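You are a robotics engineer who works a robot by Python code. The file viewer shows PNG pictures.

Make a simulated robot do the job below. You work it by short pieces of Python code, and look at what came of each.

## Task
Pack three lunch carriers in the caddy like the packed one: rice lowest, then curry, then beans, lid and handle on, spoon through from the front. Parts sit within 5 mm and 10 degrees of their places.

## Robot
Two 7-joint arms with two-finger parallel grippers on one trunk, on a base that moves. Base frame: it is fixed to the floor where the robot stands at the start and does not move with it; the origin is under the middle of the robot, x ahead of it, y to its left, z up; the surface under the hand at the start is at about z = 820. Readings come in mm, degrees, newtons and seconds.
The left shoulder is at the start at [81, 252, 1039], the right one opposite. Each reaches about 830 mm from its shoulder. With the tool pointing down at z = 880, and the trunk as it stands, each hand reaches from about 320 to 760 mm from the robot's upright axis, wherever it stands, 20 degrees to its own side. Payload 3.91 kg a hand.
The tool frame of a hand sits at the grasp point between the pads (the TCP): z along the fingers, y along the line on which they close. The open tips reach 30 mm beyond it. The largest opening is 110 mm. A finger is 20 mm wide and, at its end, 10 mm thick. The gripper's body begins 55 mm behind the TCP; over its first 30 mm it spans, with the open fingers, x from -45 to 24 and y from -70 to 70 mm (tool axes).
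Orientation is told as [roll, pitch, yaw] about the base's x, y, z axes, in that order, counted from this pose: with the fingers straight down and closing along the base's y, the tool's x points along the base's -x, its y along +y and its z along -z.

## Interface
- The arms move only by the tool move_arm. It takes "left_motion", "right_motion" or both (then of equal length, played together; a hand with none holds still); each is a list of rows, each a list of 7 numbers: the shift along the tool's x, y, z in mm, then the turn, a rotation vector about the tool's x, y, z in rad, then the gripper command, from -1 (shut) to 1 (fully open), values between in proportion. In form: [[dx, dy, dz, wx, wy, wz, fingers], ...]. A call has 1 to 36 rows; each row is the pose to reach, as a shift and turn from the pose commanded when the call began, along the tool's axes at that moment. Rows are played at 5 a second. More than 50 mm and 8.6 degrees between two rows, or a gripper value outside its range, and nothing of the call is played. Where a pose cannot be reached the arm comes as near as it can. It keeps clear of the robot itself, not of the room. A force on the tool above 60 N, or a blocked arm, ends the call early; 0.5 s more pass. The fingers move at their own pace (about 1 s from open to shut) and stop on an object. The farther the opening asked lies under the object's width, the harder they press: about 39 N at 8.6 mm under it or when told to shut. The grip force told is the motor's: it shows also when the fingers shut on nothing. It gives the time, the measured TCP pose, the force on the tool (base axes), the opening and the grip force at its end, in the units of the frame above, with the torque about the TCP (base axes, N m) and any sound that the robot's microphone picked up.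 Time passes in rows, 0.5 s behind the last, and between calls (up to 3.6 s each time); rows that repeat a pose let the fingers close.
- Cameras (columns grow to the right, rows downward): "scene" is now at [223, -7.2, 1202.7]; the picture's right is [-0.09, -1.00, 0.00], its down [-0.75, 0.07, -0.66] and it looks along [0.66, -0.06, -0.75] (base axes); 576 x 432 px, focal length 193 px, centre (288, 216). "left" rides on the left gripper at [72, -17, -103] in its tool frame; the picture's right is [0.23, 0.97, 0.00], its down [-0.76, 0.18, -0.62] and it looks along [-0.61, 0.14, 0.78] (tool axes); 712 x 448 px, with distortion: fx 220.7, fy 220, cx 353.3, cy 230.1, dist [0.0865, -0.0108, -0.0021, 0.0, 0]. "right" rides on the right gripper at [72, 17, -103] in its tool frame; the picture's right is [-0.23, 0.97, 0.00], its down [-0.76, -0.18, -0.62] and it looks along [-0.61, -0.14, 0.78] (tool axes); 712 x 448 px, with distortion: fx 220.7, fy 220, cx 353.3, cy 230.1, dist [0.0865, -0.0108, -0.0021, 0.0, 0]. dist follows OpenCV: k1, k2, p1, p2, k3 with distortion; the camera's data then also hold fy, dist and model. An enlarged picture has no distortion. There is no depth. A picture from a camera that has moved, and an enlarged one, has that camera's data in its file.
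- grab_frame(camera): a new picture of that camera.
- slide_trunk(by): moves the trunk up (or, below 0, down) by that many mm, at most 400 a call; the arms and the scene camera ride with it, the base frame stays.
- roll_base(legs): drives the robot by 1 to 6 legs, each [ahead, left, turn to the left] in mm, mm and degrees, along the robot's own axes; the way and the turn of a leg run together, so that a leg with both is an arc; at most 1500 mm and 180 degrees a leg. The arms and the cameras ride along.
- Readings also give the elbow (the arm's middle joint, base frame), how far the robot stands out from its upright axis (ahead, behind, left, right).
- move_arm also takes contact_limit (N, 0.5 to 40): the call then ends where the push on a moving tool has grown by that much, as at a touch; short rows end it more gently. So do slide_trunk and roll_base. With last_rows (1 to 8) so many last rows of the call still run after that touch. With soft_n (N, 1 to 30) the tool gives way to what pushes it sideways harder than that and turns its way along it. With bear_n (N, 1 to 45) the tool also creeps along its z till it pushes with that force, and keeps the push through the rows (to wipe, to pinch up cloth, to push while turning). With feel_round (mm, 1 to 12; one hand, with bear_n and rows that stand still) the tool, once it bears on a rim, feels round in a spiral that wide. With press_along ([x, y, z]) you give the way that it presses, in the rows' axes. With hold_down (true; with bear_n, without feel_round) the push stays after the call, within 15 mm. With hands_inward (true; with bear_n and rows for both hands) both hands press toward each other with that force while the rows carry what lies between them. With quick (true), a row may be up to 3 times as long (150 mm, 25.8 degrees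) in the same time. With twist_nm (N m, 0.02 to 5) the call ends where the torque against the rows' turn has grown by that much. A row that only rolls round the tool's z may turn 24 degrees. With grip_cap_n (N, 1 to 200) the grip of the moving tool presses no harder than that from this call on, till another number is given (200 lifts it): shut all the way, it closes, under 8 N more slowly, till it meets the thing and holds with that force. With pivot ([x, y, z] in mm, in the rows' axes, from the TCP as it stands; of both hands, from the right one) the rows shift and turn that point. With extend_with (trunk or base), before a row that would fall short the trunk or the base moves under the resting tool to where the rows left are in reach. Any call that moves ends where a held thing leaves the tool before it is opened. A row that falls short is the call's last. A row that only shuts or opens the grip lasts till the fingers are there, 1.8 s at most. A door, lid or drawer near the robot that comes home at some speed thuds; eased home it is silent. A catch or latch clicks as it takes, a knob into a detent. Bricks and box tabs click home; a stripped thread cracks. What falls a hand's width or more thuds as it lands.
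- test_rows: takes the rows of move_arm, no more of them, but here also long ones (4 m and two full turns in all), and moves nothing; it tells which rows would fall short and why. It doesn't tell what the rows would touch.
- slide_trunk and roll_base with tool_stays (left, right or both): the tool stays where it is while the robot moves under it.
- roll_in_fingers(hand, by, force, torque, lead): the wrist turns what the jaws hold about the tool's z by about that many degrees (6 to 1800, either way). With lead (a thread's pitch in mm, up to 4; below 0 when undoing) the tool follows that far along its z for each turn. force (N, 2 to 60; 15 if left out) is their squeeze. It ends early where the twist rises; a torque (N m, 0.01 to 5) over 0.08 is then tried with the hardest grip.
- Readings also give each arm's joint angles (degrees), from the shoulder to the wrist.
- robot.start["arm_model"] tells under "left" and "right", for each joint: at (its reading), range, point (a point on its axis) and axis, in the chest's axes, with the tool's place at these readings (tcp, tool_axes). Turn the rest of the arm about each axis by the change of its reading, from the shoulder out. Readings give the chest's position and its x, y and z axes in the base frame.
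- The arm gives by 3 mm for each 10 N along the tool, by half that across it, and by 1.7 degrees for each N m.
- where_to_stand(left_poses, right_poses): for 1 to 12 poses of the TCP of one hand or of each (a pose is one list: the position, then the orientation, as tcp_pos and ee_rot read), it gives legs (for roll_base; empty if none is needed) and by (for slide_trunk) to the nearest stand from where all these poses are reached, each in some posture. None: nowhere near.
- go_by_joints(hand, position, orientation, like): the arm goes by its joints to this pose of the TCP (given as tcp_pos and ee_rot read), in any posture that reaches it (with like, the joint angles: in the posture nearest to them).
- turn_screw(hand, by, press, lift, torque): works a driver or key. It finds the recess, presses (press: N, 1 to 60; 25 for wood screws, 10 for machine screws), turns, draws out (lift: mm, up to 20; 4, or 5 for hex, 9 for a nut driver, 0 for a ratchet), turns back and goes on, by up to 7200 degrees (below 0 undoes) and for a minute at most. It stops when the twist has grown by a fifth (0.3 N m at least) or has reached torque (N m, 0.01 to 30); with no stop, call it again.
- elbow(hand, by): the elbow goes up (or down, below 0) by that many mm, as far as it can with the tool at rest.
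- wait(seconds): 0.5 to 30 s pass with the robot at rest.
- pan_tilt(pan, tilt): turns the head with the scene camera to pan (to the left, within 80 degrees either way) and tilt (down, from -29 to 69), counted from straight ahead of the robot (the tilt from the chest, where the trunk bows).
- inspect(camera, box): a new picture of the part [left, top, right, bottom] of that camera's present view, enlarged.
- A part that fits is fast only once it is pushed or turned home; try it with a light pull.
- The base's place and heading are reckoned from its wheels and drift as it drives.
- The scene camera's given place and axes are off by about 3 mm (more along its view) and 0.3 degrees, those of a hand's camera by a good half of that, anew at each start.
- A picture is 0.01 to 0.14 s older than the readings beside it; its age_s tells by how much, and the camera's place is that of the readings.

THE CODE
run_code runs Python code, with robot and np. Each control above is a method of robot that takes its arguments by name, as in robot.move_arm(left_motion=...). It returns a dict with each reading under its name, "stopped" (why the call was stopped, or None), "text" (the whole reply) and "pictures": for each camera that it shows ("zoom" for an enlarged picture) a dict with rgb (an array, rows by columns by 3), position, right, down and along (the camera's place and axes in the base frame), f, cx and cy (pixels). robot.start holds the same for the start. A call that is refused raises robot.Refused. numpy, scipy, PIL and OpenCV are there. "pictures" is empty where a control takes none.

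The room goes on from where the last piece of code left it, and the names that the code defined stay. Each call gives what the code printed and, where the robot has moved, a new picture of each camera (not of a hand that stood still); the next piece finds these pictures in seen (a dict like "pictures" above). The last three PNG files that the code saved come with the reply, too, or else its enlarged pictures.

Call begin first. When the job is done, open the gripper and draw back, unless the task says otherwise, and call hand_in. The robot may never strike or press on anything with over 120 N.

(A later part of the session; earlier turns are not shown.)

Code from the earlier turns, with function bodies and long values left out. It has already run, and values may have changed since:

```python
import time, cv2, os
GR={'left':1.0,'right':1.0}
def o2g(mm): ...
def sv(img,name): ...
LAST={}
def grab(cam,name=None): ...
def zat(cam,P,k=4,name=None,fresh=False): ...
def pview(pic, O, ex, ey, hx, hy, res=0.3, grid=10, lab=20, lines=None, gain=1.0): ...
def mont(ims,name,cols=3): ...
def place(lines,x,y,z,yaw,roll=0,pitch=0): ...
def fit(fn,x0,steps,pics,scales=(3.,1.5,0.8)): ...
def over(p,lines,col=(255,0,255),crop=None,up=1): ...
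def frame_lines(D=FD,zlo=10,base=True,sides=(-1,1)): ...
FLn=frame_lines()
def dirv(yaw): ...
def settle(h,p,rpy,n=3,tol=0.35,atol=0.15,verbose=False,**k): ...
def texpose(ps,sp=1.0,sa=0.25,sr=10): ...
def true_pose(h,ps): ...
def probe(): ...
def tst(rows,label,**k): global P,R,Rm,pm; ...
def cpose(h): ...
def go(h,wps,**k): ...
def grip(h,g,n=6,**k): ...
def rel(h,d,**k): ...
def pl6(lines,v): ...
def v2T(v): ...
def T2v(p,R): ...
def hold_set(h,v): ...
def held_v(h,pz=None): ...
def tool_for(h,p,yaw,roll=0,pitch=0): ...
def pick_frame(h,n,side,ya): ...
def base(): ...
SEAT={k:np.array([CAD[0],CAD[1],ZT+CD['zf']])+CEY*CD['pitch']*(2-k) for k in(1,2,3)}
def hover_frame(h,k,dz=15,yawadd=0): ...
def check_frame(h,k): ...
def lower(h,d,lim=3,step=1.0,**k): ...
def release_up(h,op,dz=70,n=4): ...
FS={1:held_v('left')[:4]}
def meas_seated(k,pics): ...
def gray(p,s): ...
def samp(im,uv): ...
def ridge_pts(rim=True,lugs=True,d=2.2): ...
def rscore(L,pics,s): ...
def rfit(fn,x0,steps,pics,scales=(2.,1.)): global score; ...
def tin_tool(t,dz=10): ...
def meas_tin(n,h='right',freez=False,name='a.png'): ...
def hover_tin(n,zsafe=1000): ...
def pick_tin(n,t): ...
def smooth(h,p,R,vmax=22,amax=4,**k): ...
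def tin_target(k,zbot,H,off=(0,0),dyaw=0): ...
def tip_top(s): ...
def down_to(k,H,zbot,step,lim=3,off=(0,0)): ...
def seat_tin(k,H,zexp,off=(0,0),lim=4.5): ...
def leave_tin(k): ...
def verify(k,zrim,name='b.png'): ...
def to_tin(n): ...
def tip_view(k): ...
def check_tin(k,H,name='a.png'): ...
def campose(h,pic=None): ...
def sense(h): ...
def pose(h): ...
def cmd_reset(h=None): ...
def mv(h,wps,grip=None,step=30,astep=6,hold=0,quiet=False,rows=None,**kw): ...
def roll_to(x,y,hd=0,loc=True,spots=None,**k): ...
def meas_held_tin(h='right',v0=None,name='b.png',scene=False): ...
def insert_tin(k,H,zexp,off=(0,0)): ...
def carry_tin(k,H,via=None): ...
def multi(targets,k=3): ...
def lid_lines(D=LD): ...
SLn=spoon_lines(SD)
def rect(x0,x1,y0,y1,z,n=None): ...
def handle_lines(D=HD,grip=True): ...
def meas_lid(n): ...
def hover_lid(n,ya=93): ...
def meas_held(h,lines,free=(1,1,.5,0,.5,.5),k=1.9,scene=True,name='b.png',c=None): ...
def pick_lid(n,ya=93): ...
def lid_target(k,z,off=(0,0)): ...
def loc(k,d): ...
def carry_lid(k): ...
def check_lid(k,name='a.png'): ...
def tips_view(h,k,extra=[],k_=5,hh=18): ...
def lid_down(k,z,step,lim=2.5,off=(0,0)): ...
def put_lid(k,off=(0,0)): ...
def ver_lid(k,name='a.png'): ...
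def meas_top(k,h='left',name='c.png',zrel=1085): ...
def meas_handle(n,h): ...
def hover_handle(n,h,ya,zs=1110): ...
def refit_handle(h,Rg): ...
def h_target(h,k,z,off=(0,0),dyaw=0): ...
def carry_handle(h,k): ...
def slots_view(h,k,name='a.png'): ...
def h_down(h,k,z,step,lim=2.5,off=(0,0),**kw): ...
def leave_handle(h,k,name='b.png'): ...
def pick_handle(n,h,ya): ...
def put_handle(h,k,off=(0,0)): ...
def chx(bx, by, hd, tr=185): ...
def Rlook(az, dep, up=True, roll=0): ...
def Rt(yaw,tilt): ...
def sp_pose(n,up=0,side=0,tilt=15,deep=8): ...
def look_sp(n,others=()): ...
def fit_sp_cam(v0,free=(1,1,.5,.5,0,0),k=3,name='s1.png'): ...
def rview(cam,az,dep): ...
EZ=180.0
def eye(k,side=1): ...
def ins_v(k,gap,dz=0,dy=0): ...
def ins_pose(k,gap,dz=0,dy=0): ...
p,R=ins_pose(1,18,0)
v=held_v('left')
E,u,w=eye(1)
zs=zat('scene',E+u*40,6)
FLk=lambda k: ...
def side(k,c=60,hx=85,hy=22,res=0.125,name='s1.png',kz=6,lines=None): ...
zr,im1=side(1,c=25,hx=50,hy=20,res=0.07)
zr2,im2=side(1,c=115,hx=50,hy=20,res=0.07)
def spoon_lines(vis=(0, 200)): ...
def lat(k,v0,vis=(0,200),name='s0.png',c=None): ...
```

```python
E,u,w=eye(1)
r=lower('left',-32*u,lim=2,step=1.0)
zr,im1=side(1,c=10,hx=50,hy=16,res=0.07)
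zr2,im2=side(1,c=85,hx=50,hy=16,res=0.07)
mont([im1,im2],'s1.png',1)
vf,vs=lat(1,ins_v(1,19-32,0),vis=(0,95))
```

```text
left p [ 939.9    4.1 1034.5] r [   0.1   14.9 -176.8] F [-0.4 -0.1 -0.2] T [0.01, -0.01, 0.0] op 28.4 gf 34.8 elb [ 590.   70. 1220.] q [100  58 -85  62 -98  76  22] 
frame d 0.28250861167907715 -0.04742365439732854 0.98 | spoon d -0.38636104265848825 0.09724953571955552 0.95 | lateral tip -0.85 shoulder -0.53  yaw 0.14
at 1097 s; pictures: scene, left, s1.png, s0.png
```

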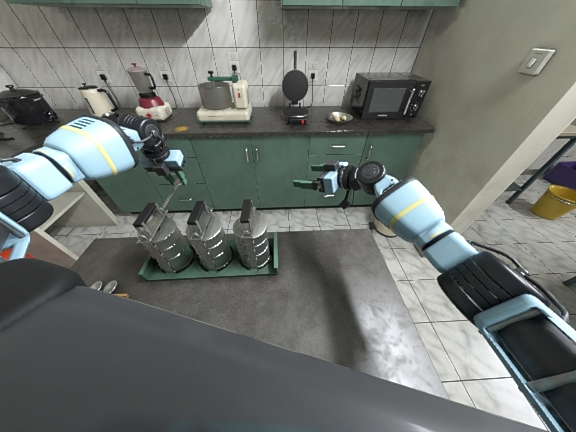

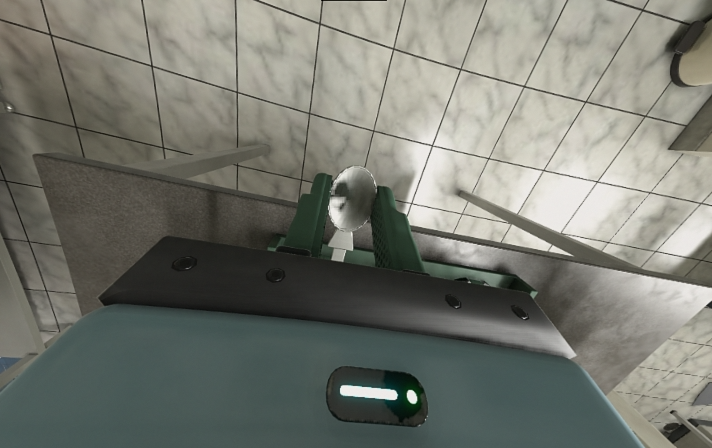

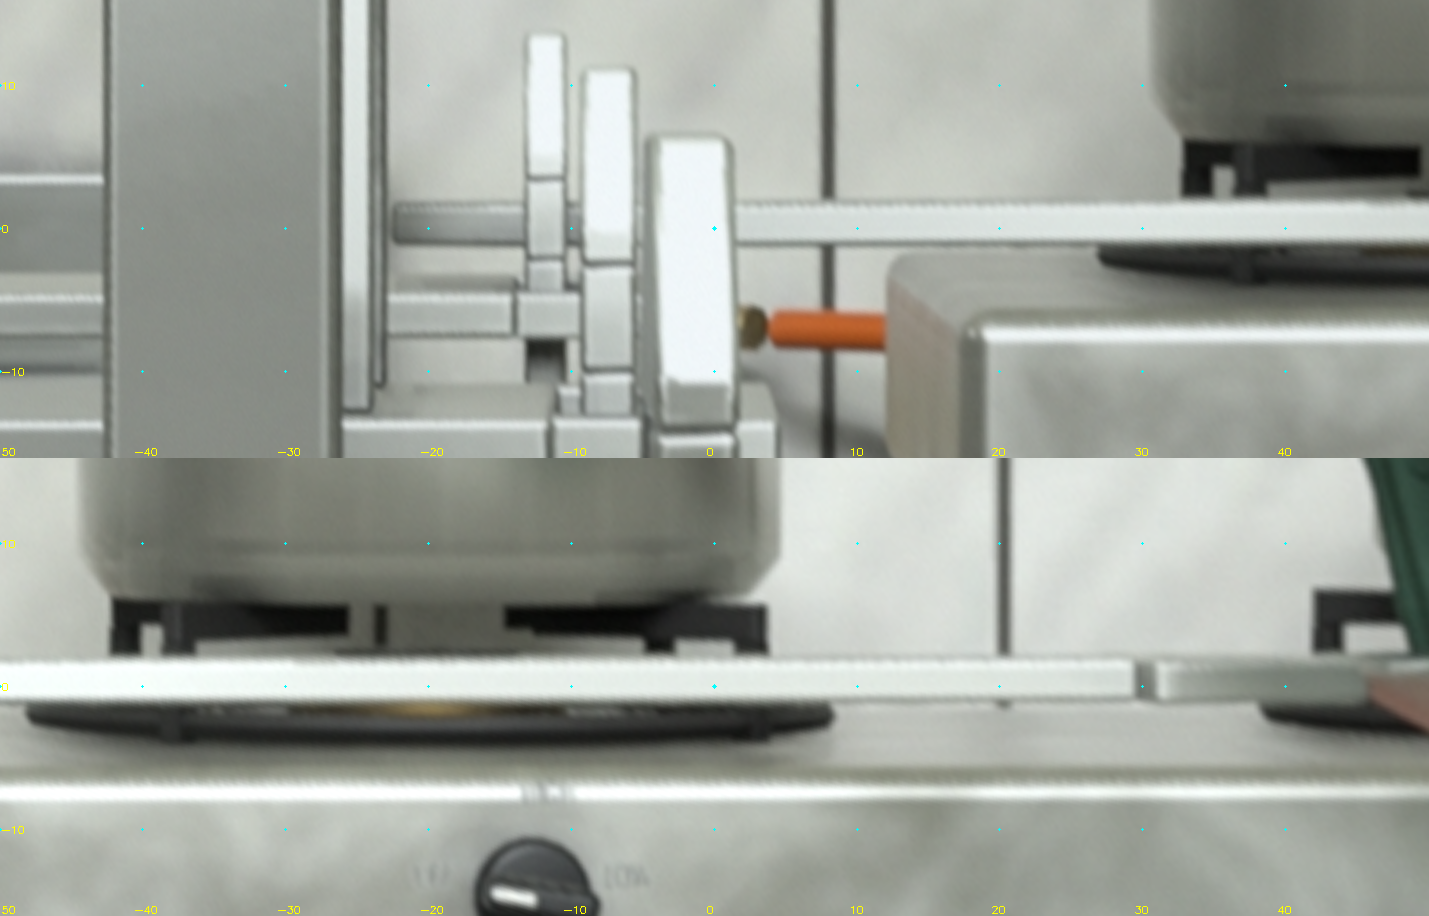

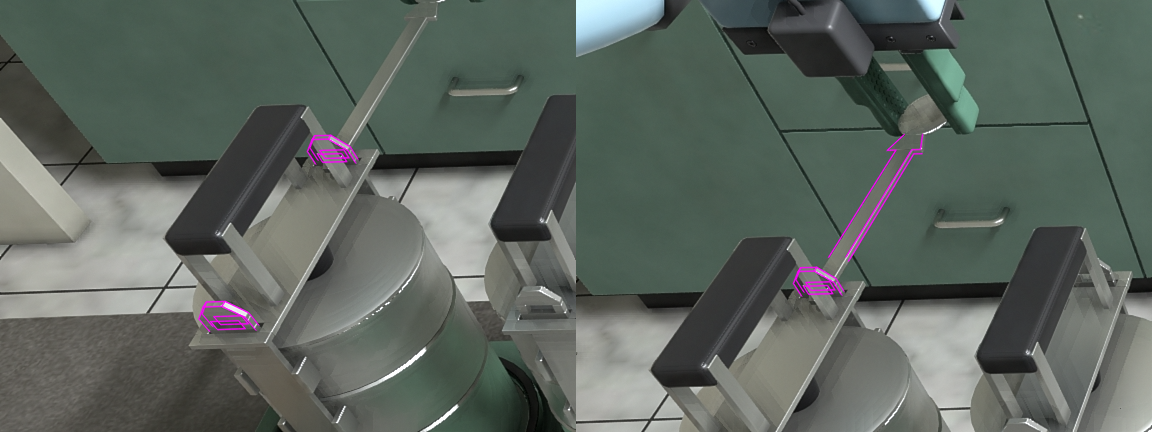

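```python
r=lower('left',-70*u+[0,0,0.5],lim=2,step=2.0)
zr,im1=side(1,c=-55,hx=60,hy=16,res=0.085)
zr2,im2=side(1,c=20,hx=60,hy=16,res=0.085)
mont([im1,im2],'s1.png',1)
vf,vs=lat(1,ins_v(1,19-101,0),vis=(0,126),c=E-u*30)
```

```text
left p [ 869.     2.7 1035.5] r [   0.    15.  -176.9] F [ 0.4 -0.5 -0.4] T [0.01, 0.02, 0.0] op 28.4 gf 34.9 elb [ 538.  124. 1222.] q [  98   71  -84   85 -100   77   34] 
frame d 0.24573127428690622 -0.10216901063919082 0.99 | spoon d -0.6421243747075397 0.05396776000657155 0.93 | lateral tip -1.05 shoulder -0.71  yaw 0.16
at 1104 s; pictures: scene, left, s1.png, s0.png
```

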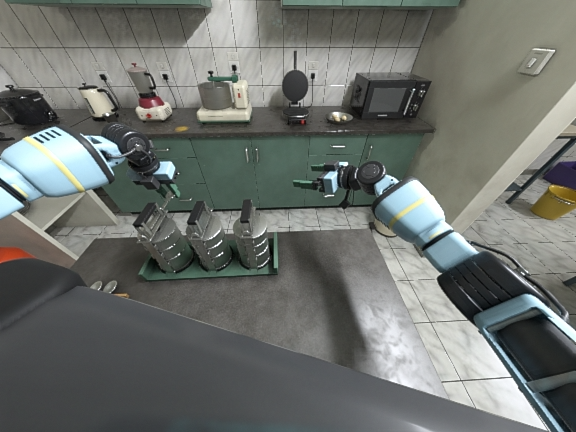

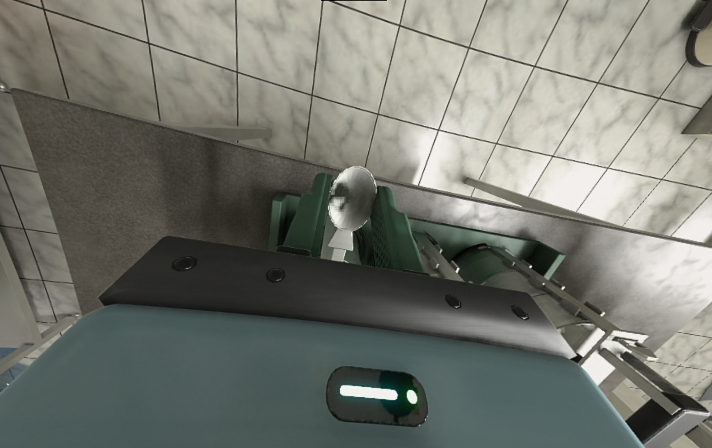

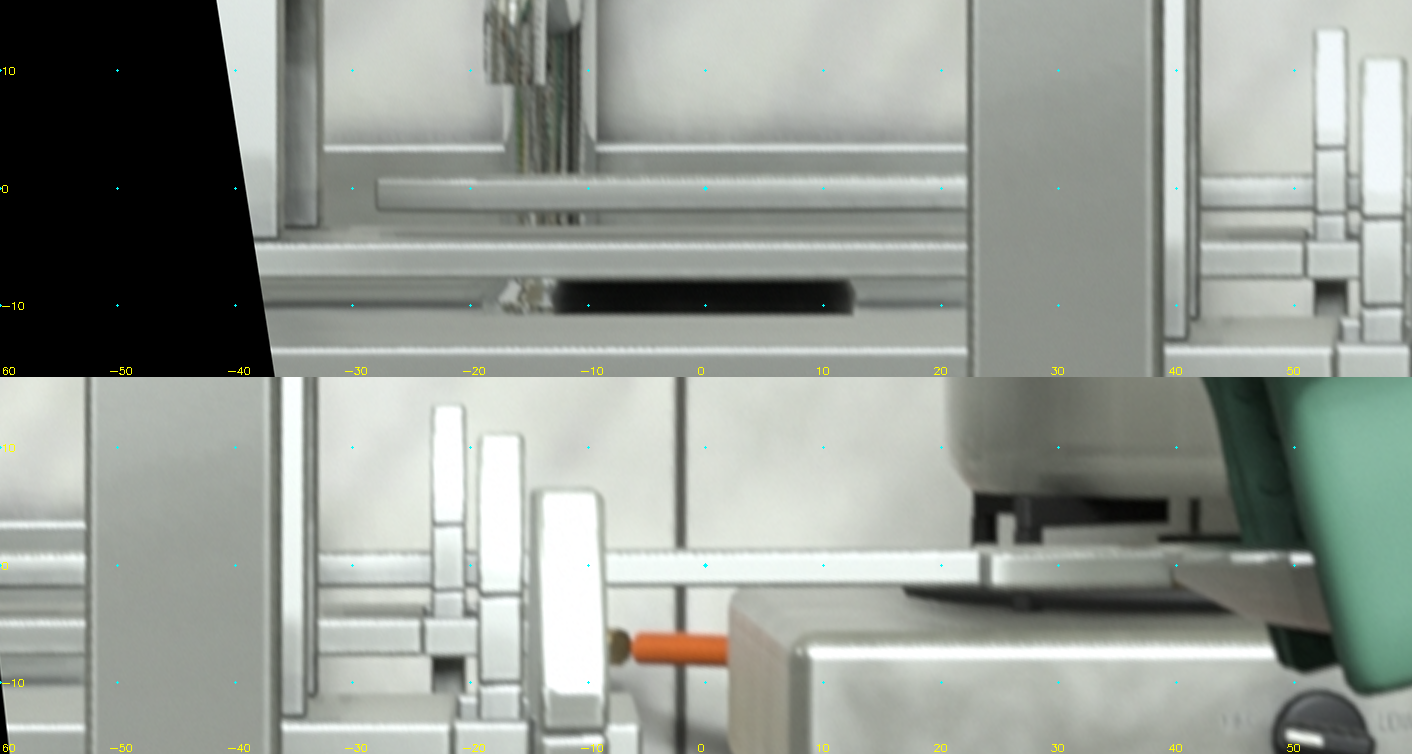

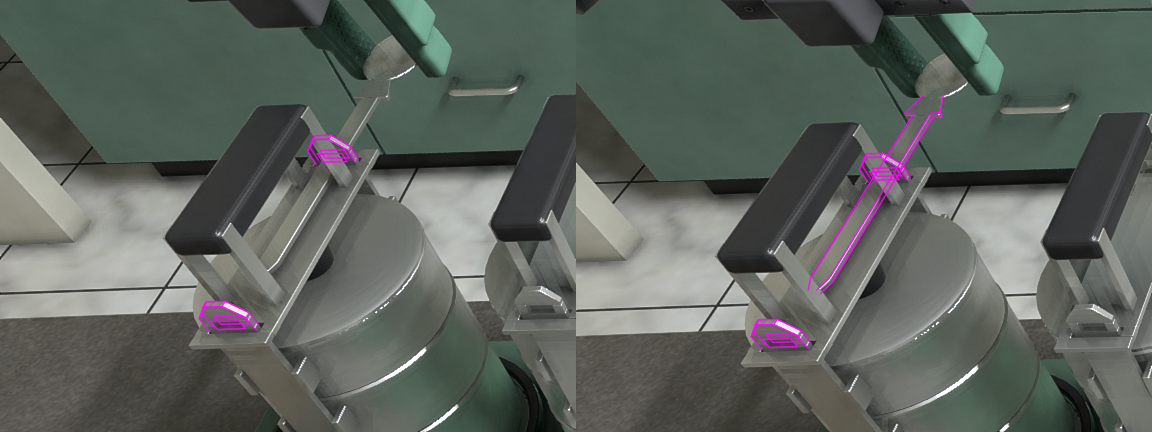

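```python
def push(k,d,dz=0,dy=0,lim=2,step=1.0):
    E,u,w=eye(k);p,R=cpose('left');c=np.array([0,0,dz])+w*dy;wps=[]
    if np.linalg.norm(c)>0.05: wps.append((p+c-u*min(2,d),R))
    wps.append((p+c-u*d,R))
    return mv('left',wps,step=step,contact_limit=lim)
def sideview(k,cs=(-55,20)):
    mont([side(k,c=c,hx=60,hy=16,res=0.085)[1] for c in cs],'s1.png',1)
r=push(1,19,dz=1.3,dy=0.3)
sideview(1,(-45,10))
vf,vs=lat(1,ins_v(1,19-120,0),vis=(0,126),c=E-u*30)
```

```text
left p [ 851.3    0.9 1036.4] r [   0.    14.9 -176.8] F [-1.2  0.  -0.9] T [0.01, 0.03, 0.0] op 28.4 gf 34.4 elb [ 525.  133. 1220.] q [  97   74  -84   91 -100   78   36] 
frame d 0.2621567606925961 -0.10986135403315211 1.02 | spoon d 0.5507488727569589 0.24792510271072388 0.94 | lateral tip -0.35 shoulder 0.44  yaw 0.36
at 1109 s; pictures: scene, left, s1.png, s0.png
```

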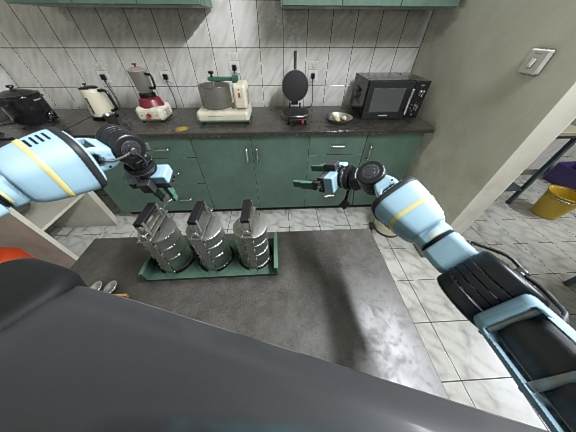

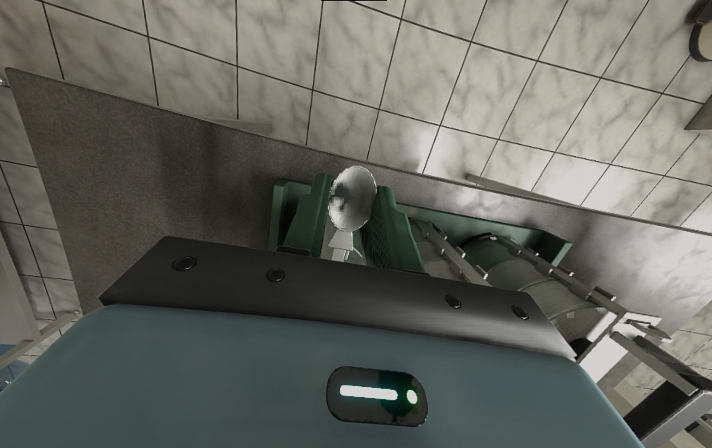

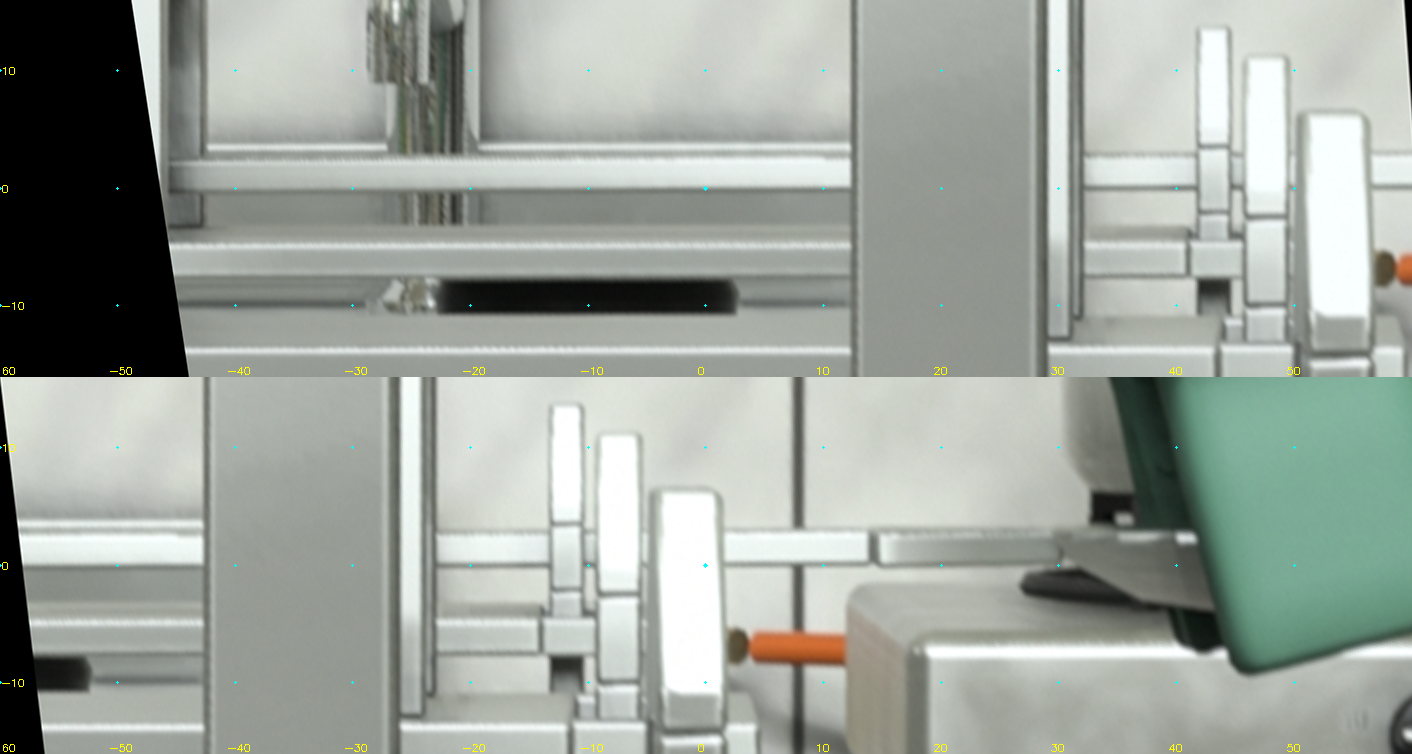

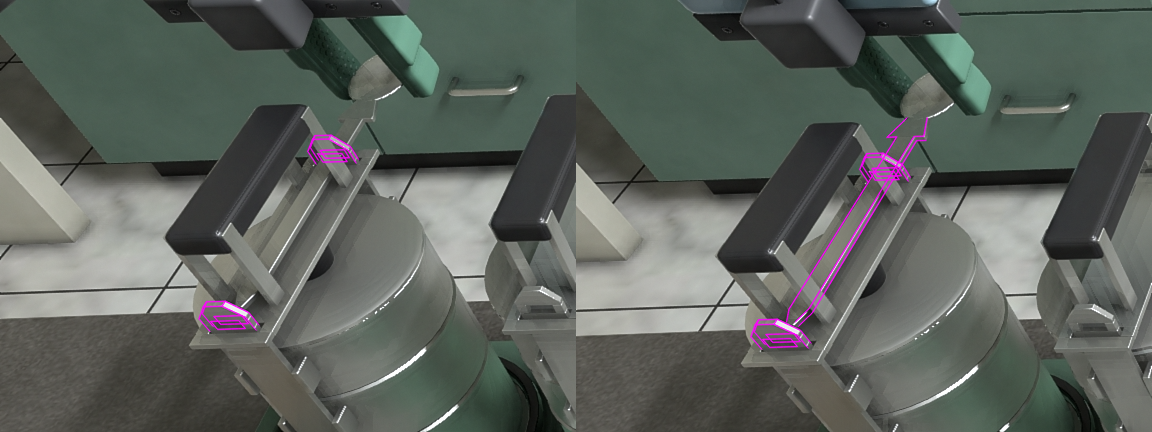

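```python
r=push(1,21,dz=-0.3,dy=0.0)
sideview(1,(10,))
grab('scene');zf=zat('scene',E-u*60+[0,0,5],6);sv(cv2.resize(zf['rgb'],None,fx=2,fy=2,interpolation=cv2.INTER_CUBIC),'s0.png')
```

```text
left p [ 829.7   -1.8 1036.4] r [  -0.    15.  -176.8] F [-0.1  0.5  0.1] T [0.05, -0.01, -0.01] op 28.4 gf 35.4 elb [ 513.  146. 1224.] q [  97   77  -84   96 -101   78   38]
at 1113 s; pictures: scene, left, s1.png, s0.png
```

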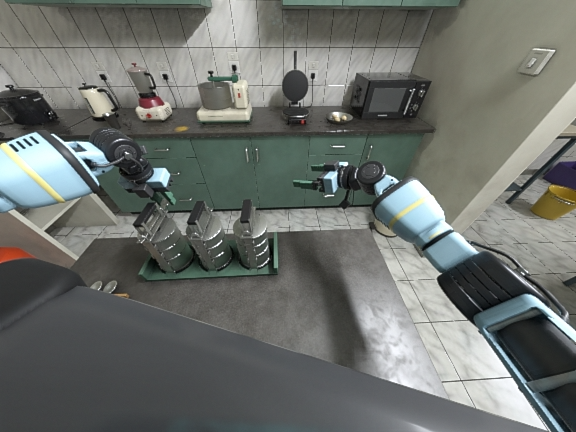

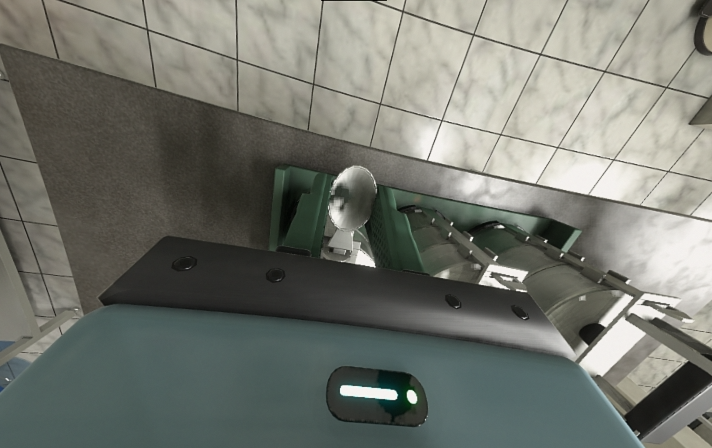

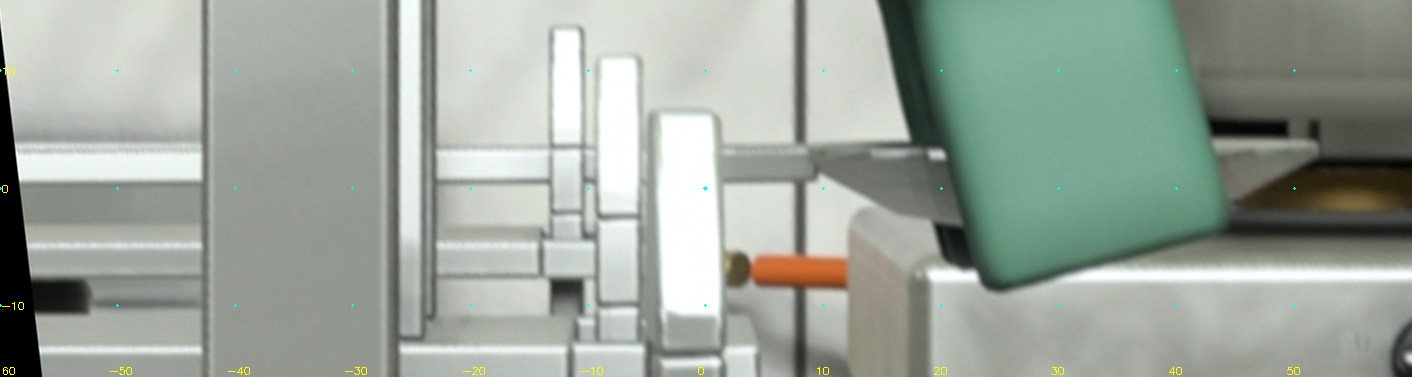

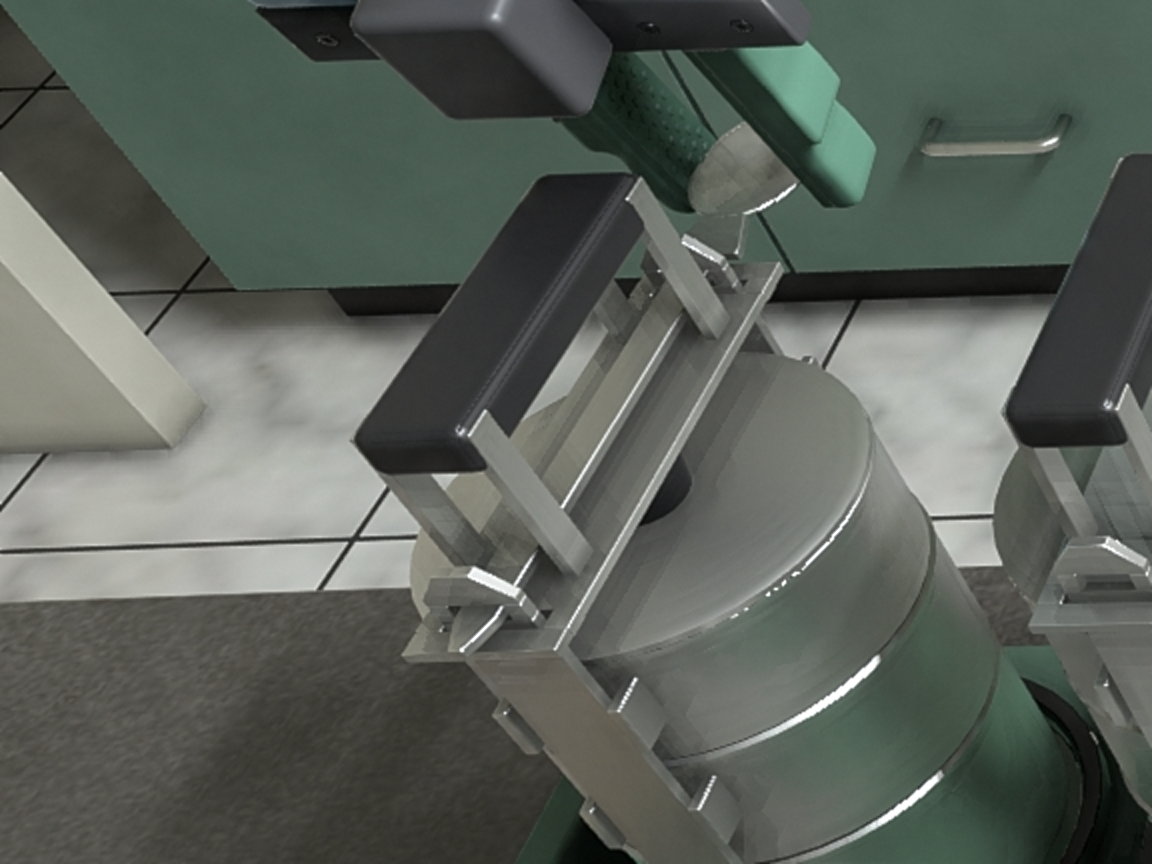

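```python
r=push(1,4.0,dz=-1.0,lim=1.5,step=0.4)
sideview(1,(10,))
grab('left');zl=zat('left',E+u*5,5);sv(cv2.resize(zl['rgb'],None,fx=1.5,fy=1.5,interpolation=cv2.INTER_CUBIC),'s0.png')
```

```text
left p [ 825.3    1.9 1034.5] r [   0.    15.  -176.8] F [ 0.8  1.  -0.7] T [-0.02, -0.04, -0.01] op 28.4 gf 34.4 elb [ 509.  146. 1222.] q [  97   78  -84   97 -101   77   39]
at 1116 s; pictures: scene, left, s1.png, s0.png
```

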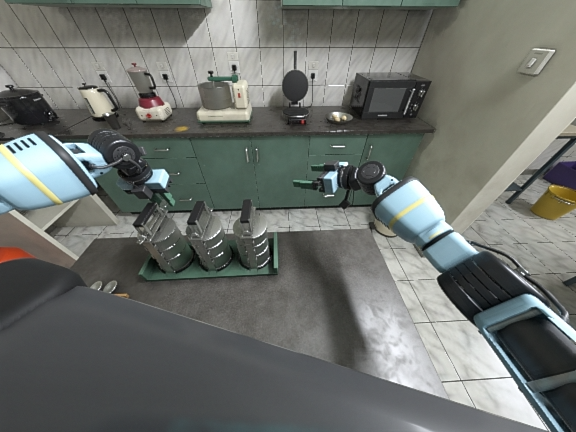

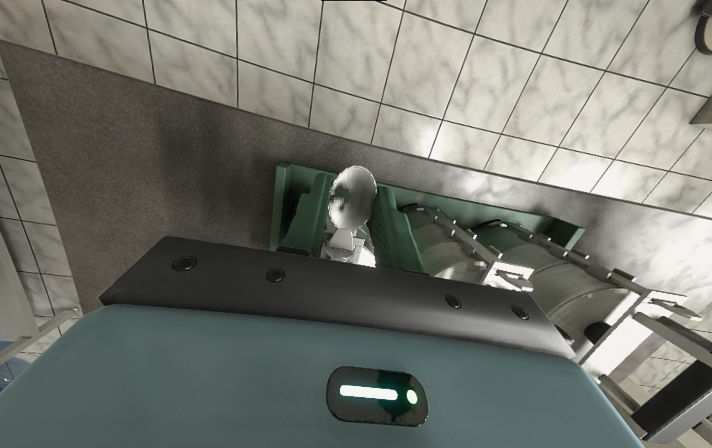

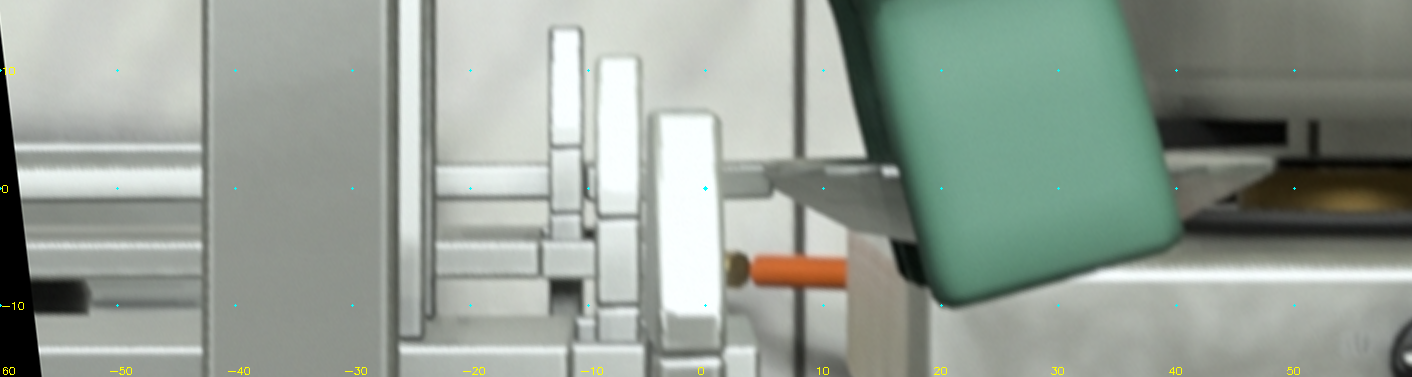

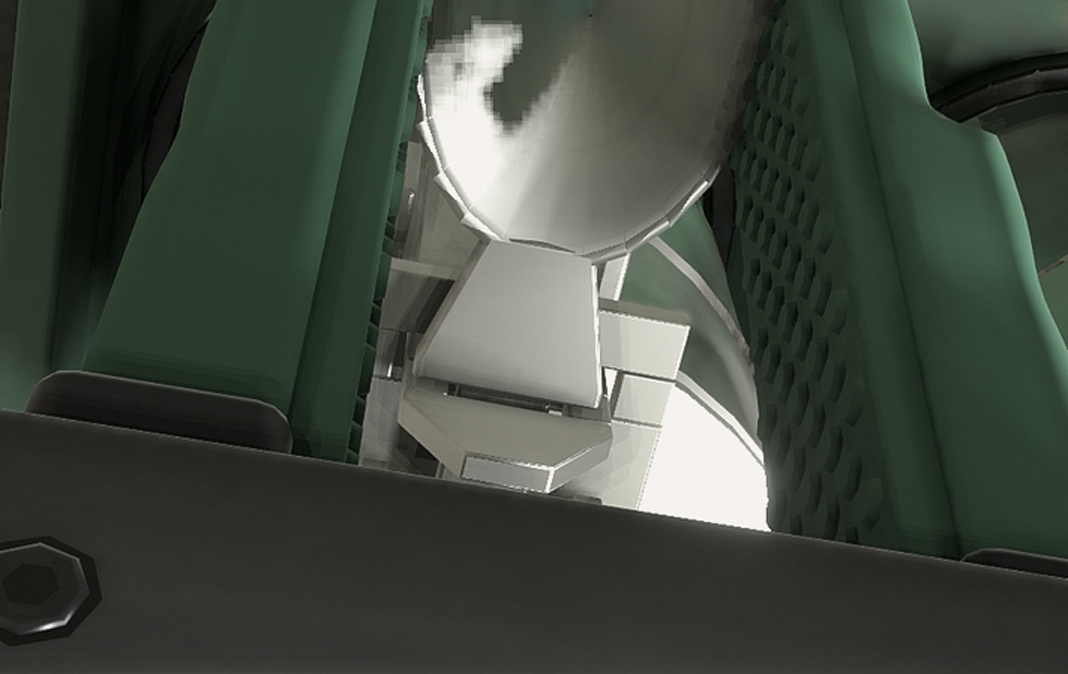

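```python
def release(k):
    E,u,w=eye(k)
    grip('left',o2g(46),5)
    p,R=cpose('left')
    mv('left',[(p+u*6+[0,0,30],R)],step=5,contact_limit=4)
    smooth('left',p+u*15+[0,0,110],R)
release(1)
sideview(1,(10,))
grab('scene');zf=zat('scene',E-u*40+[0,0,5],6);sv(cv2.resize(zf['rgb'],None,fx=2,fy=2,interpolation=cv2.INTER_CUBIC),'s0.png')
```

```text
left p [ 825.3    0.2 1035.3] r [   0.    15.  -176.7] F [ 1.  -0.1  0. ] T [0.02, -0.01, 0.0] op 46.4 gf 0.1 elb [ 507.  146. 1225.] q [  96   78  -84   97 -101   77   39] 
left p [ 832.    -0.5 1066.2] r [   0.    14.9 -176.9] F [0.  0.8 0.1] T [-0.02, -0.01, 0.03] op 46.4 gf 0.0 elb [ 512.  146. 1228.] q [  99   77  -81   96 -100   82   37] 
left p [ 840.3   -0.2 1146.5] r [   0.    14.8 -176.7] F [ 0.6 -1.6  0.4] T [0.0, 0.04, 0.02] op 46.4 gf 0.1 elb [ 529.  135. 1247.] q [108  74 -79  91 -97  93  35]
at 1121 s; pictures: scene, left, s1.png, s0.png
```

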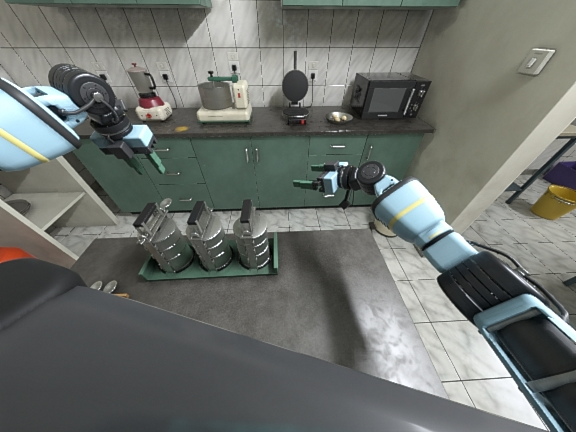

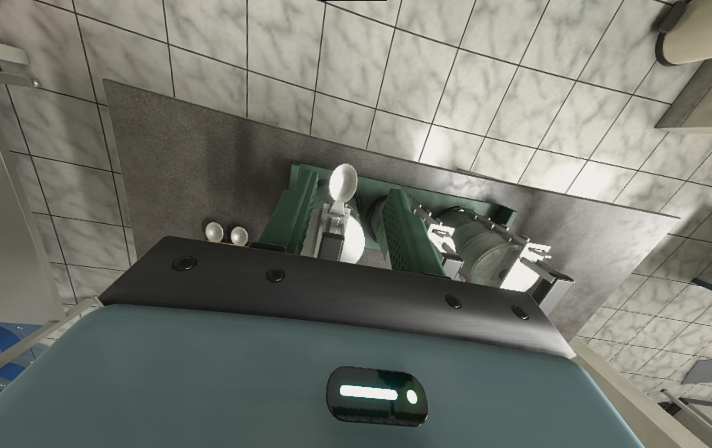

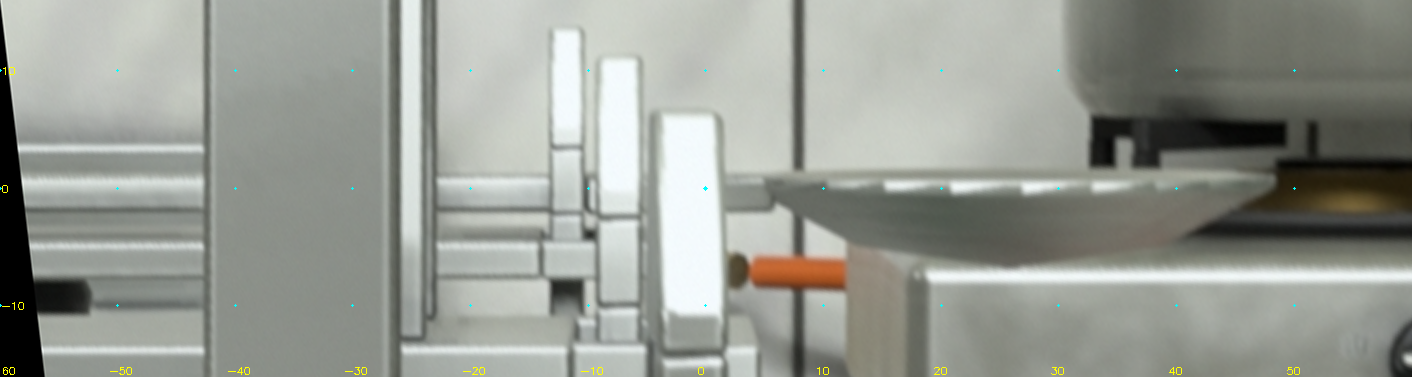

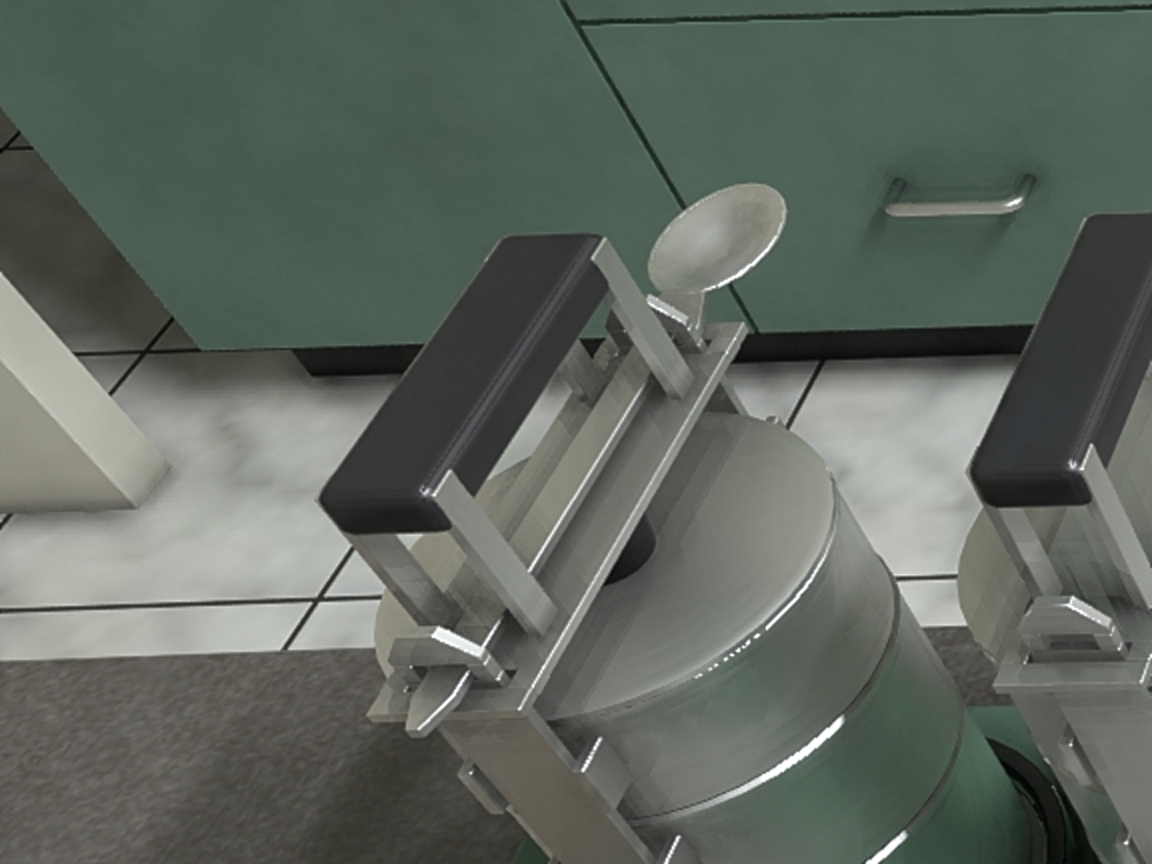

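```python
GR['left']=o2g(38)
p,R=sp_pose(2,280,-1.3);smooth('left',p+[30,0,0],R,vmax=30)
p,R=sp_pose(2,22,-1.3);smooth('left',p,R,vmax=26)
v=look_sp(2)
```

```text
left p [ 659.4  160.9 1137. ] r [   0.1   15.2 -177.3] F [ 0.1  0.4 -0.4] T [0.0, 0.0, -0.01] op 37.6 gf 0.1 elb [ 319.  200. 1230.] q [109 112 -78 110 -90  92  16] 
left p [630.2 160.6 881. ] r [   0.1   15.2 -177.2] F [ 0.  -0.1  0.3] T [0.01, -0.01, -0.01] op 37.6 gf 0.0 elb [ 316.  199. 1216.] q [ 104  112 -120  109 -107   47   21] 
spoon 2 d [ 1.09 -1.32  0.    0.  ] 1.14
at 1127 s; pictures: scene, left, s1.png
```

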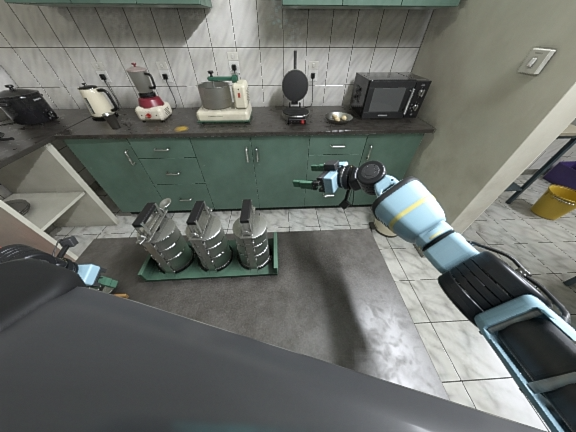

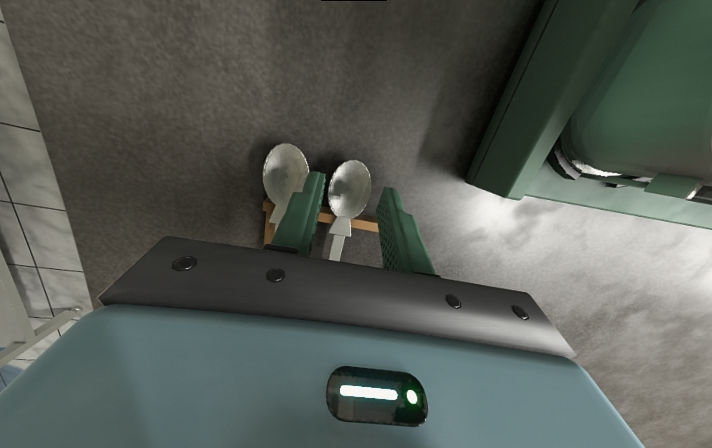

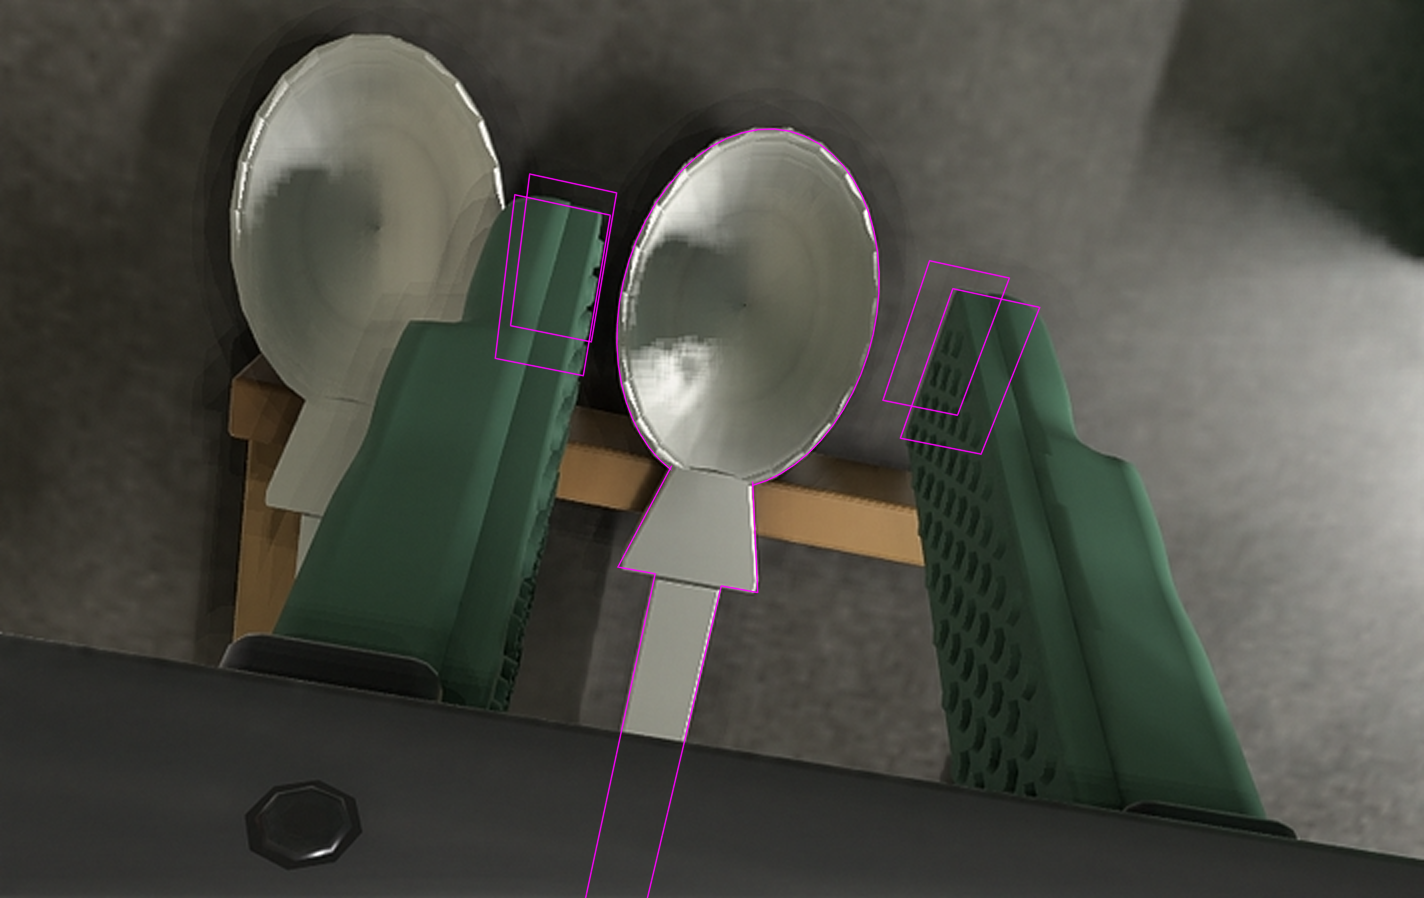

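```python
def pick_sp(n,side):
    p,R=sp_pose(n,0,side);p0,_=cpose('left');print(p-p0)
    r=lower('left',p-p0,lim=2,step=1.0)
    if r['stopped']: raise RuntimeError('touched')
    v=look_sp(n)
    pp,RR=pose('left');c=RR.T@(pl6([np.array([[-36,0,0.4]])],v)[0][0]-pp);print('bowl centre in tool',c)
    if abs(c[0])>2.5 or abs(c[1])>2.8 or abs(c[2]-22)>2.5: raise RuntimeError('off')
    grip('left',-1,6,grip_cap_n=7)
    grip('left',-1,4,grip_cap_n=200)
    v1,_=fit_sp_cam(v,(1,1,0,.7,0,0),name='s0.png');hold_set('left',v1)
    lower('left',[0,0,8],lim=4,step=2)
    v2,_=fit_sp_cam(held_v('left'),(1,1,0,.7,0,0))
pick_sp(2,-1.2)
```

```text
[ -0.16   0.22 -22.04]
left p [629.7 160.3 858.4] r [   0.    15.2 -177.2] F [-0.2 -0.5 -0.3] T [0.02, 0.01, 0.02] op 37.6 gf 0.0 elb [ 331.  198. 1213.] q [ 104  109 -124  107 -108   42   23] 
spoon 2 d [ 0.4  -0.63  0.    0.  ] 0.98
bowl centre in tool [-0.02 -1.62 21.65]
left p [629.8 159.9 858.4] r [  -0.    15.2 -177.1] F [ 0.   0.7 -0.1] T [0.01, 0.01, 0.0] op 29.9 gf 8.4 elb [ 327.  195. 1218.] q [ 104  109 -124  107 -108   42   23] 
left p [629.8 159.9 858.4] r [  -0.    15.2 -177.1] F [-0.1  0.7  0.1] T [0.0, 0.0, -0.01] op 28.3 gf 35.1 elb [ 327.  195. 1218.] q [ 104  109 -124  107 -108   42   23] 
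fit d [-0.08 -1.36  0.   -0.9   0.    0.  ] 0.87
in hand [-35.02  -0.89  12.56] obj tilt [0. 0.]
left p [629.8 160.  865.9] r [   0.1   15.2 -177.2] F [-0.3 -0.2  0.4] T [0.02, -0.02, 0.0] op 28.3 gf 35.4 elb [ 322.  200. 1217.] q [ 103  110 -123  107 -108   44   22] 
fit d [-0.04 -0.01  0.   -0.03  0.    0.  ] 0.81
at 1136 s; pictures: scene, left, s0.png, s1.png
```

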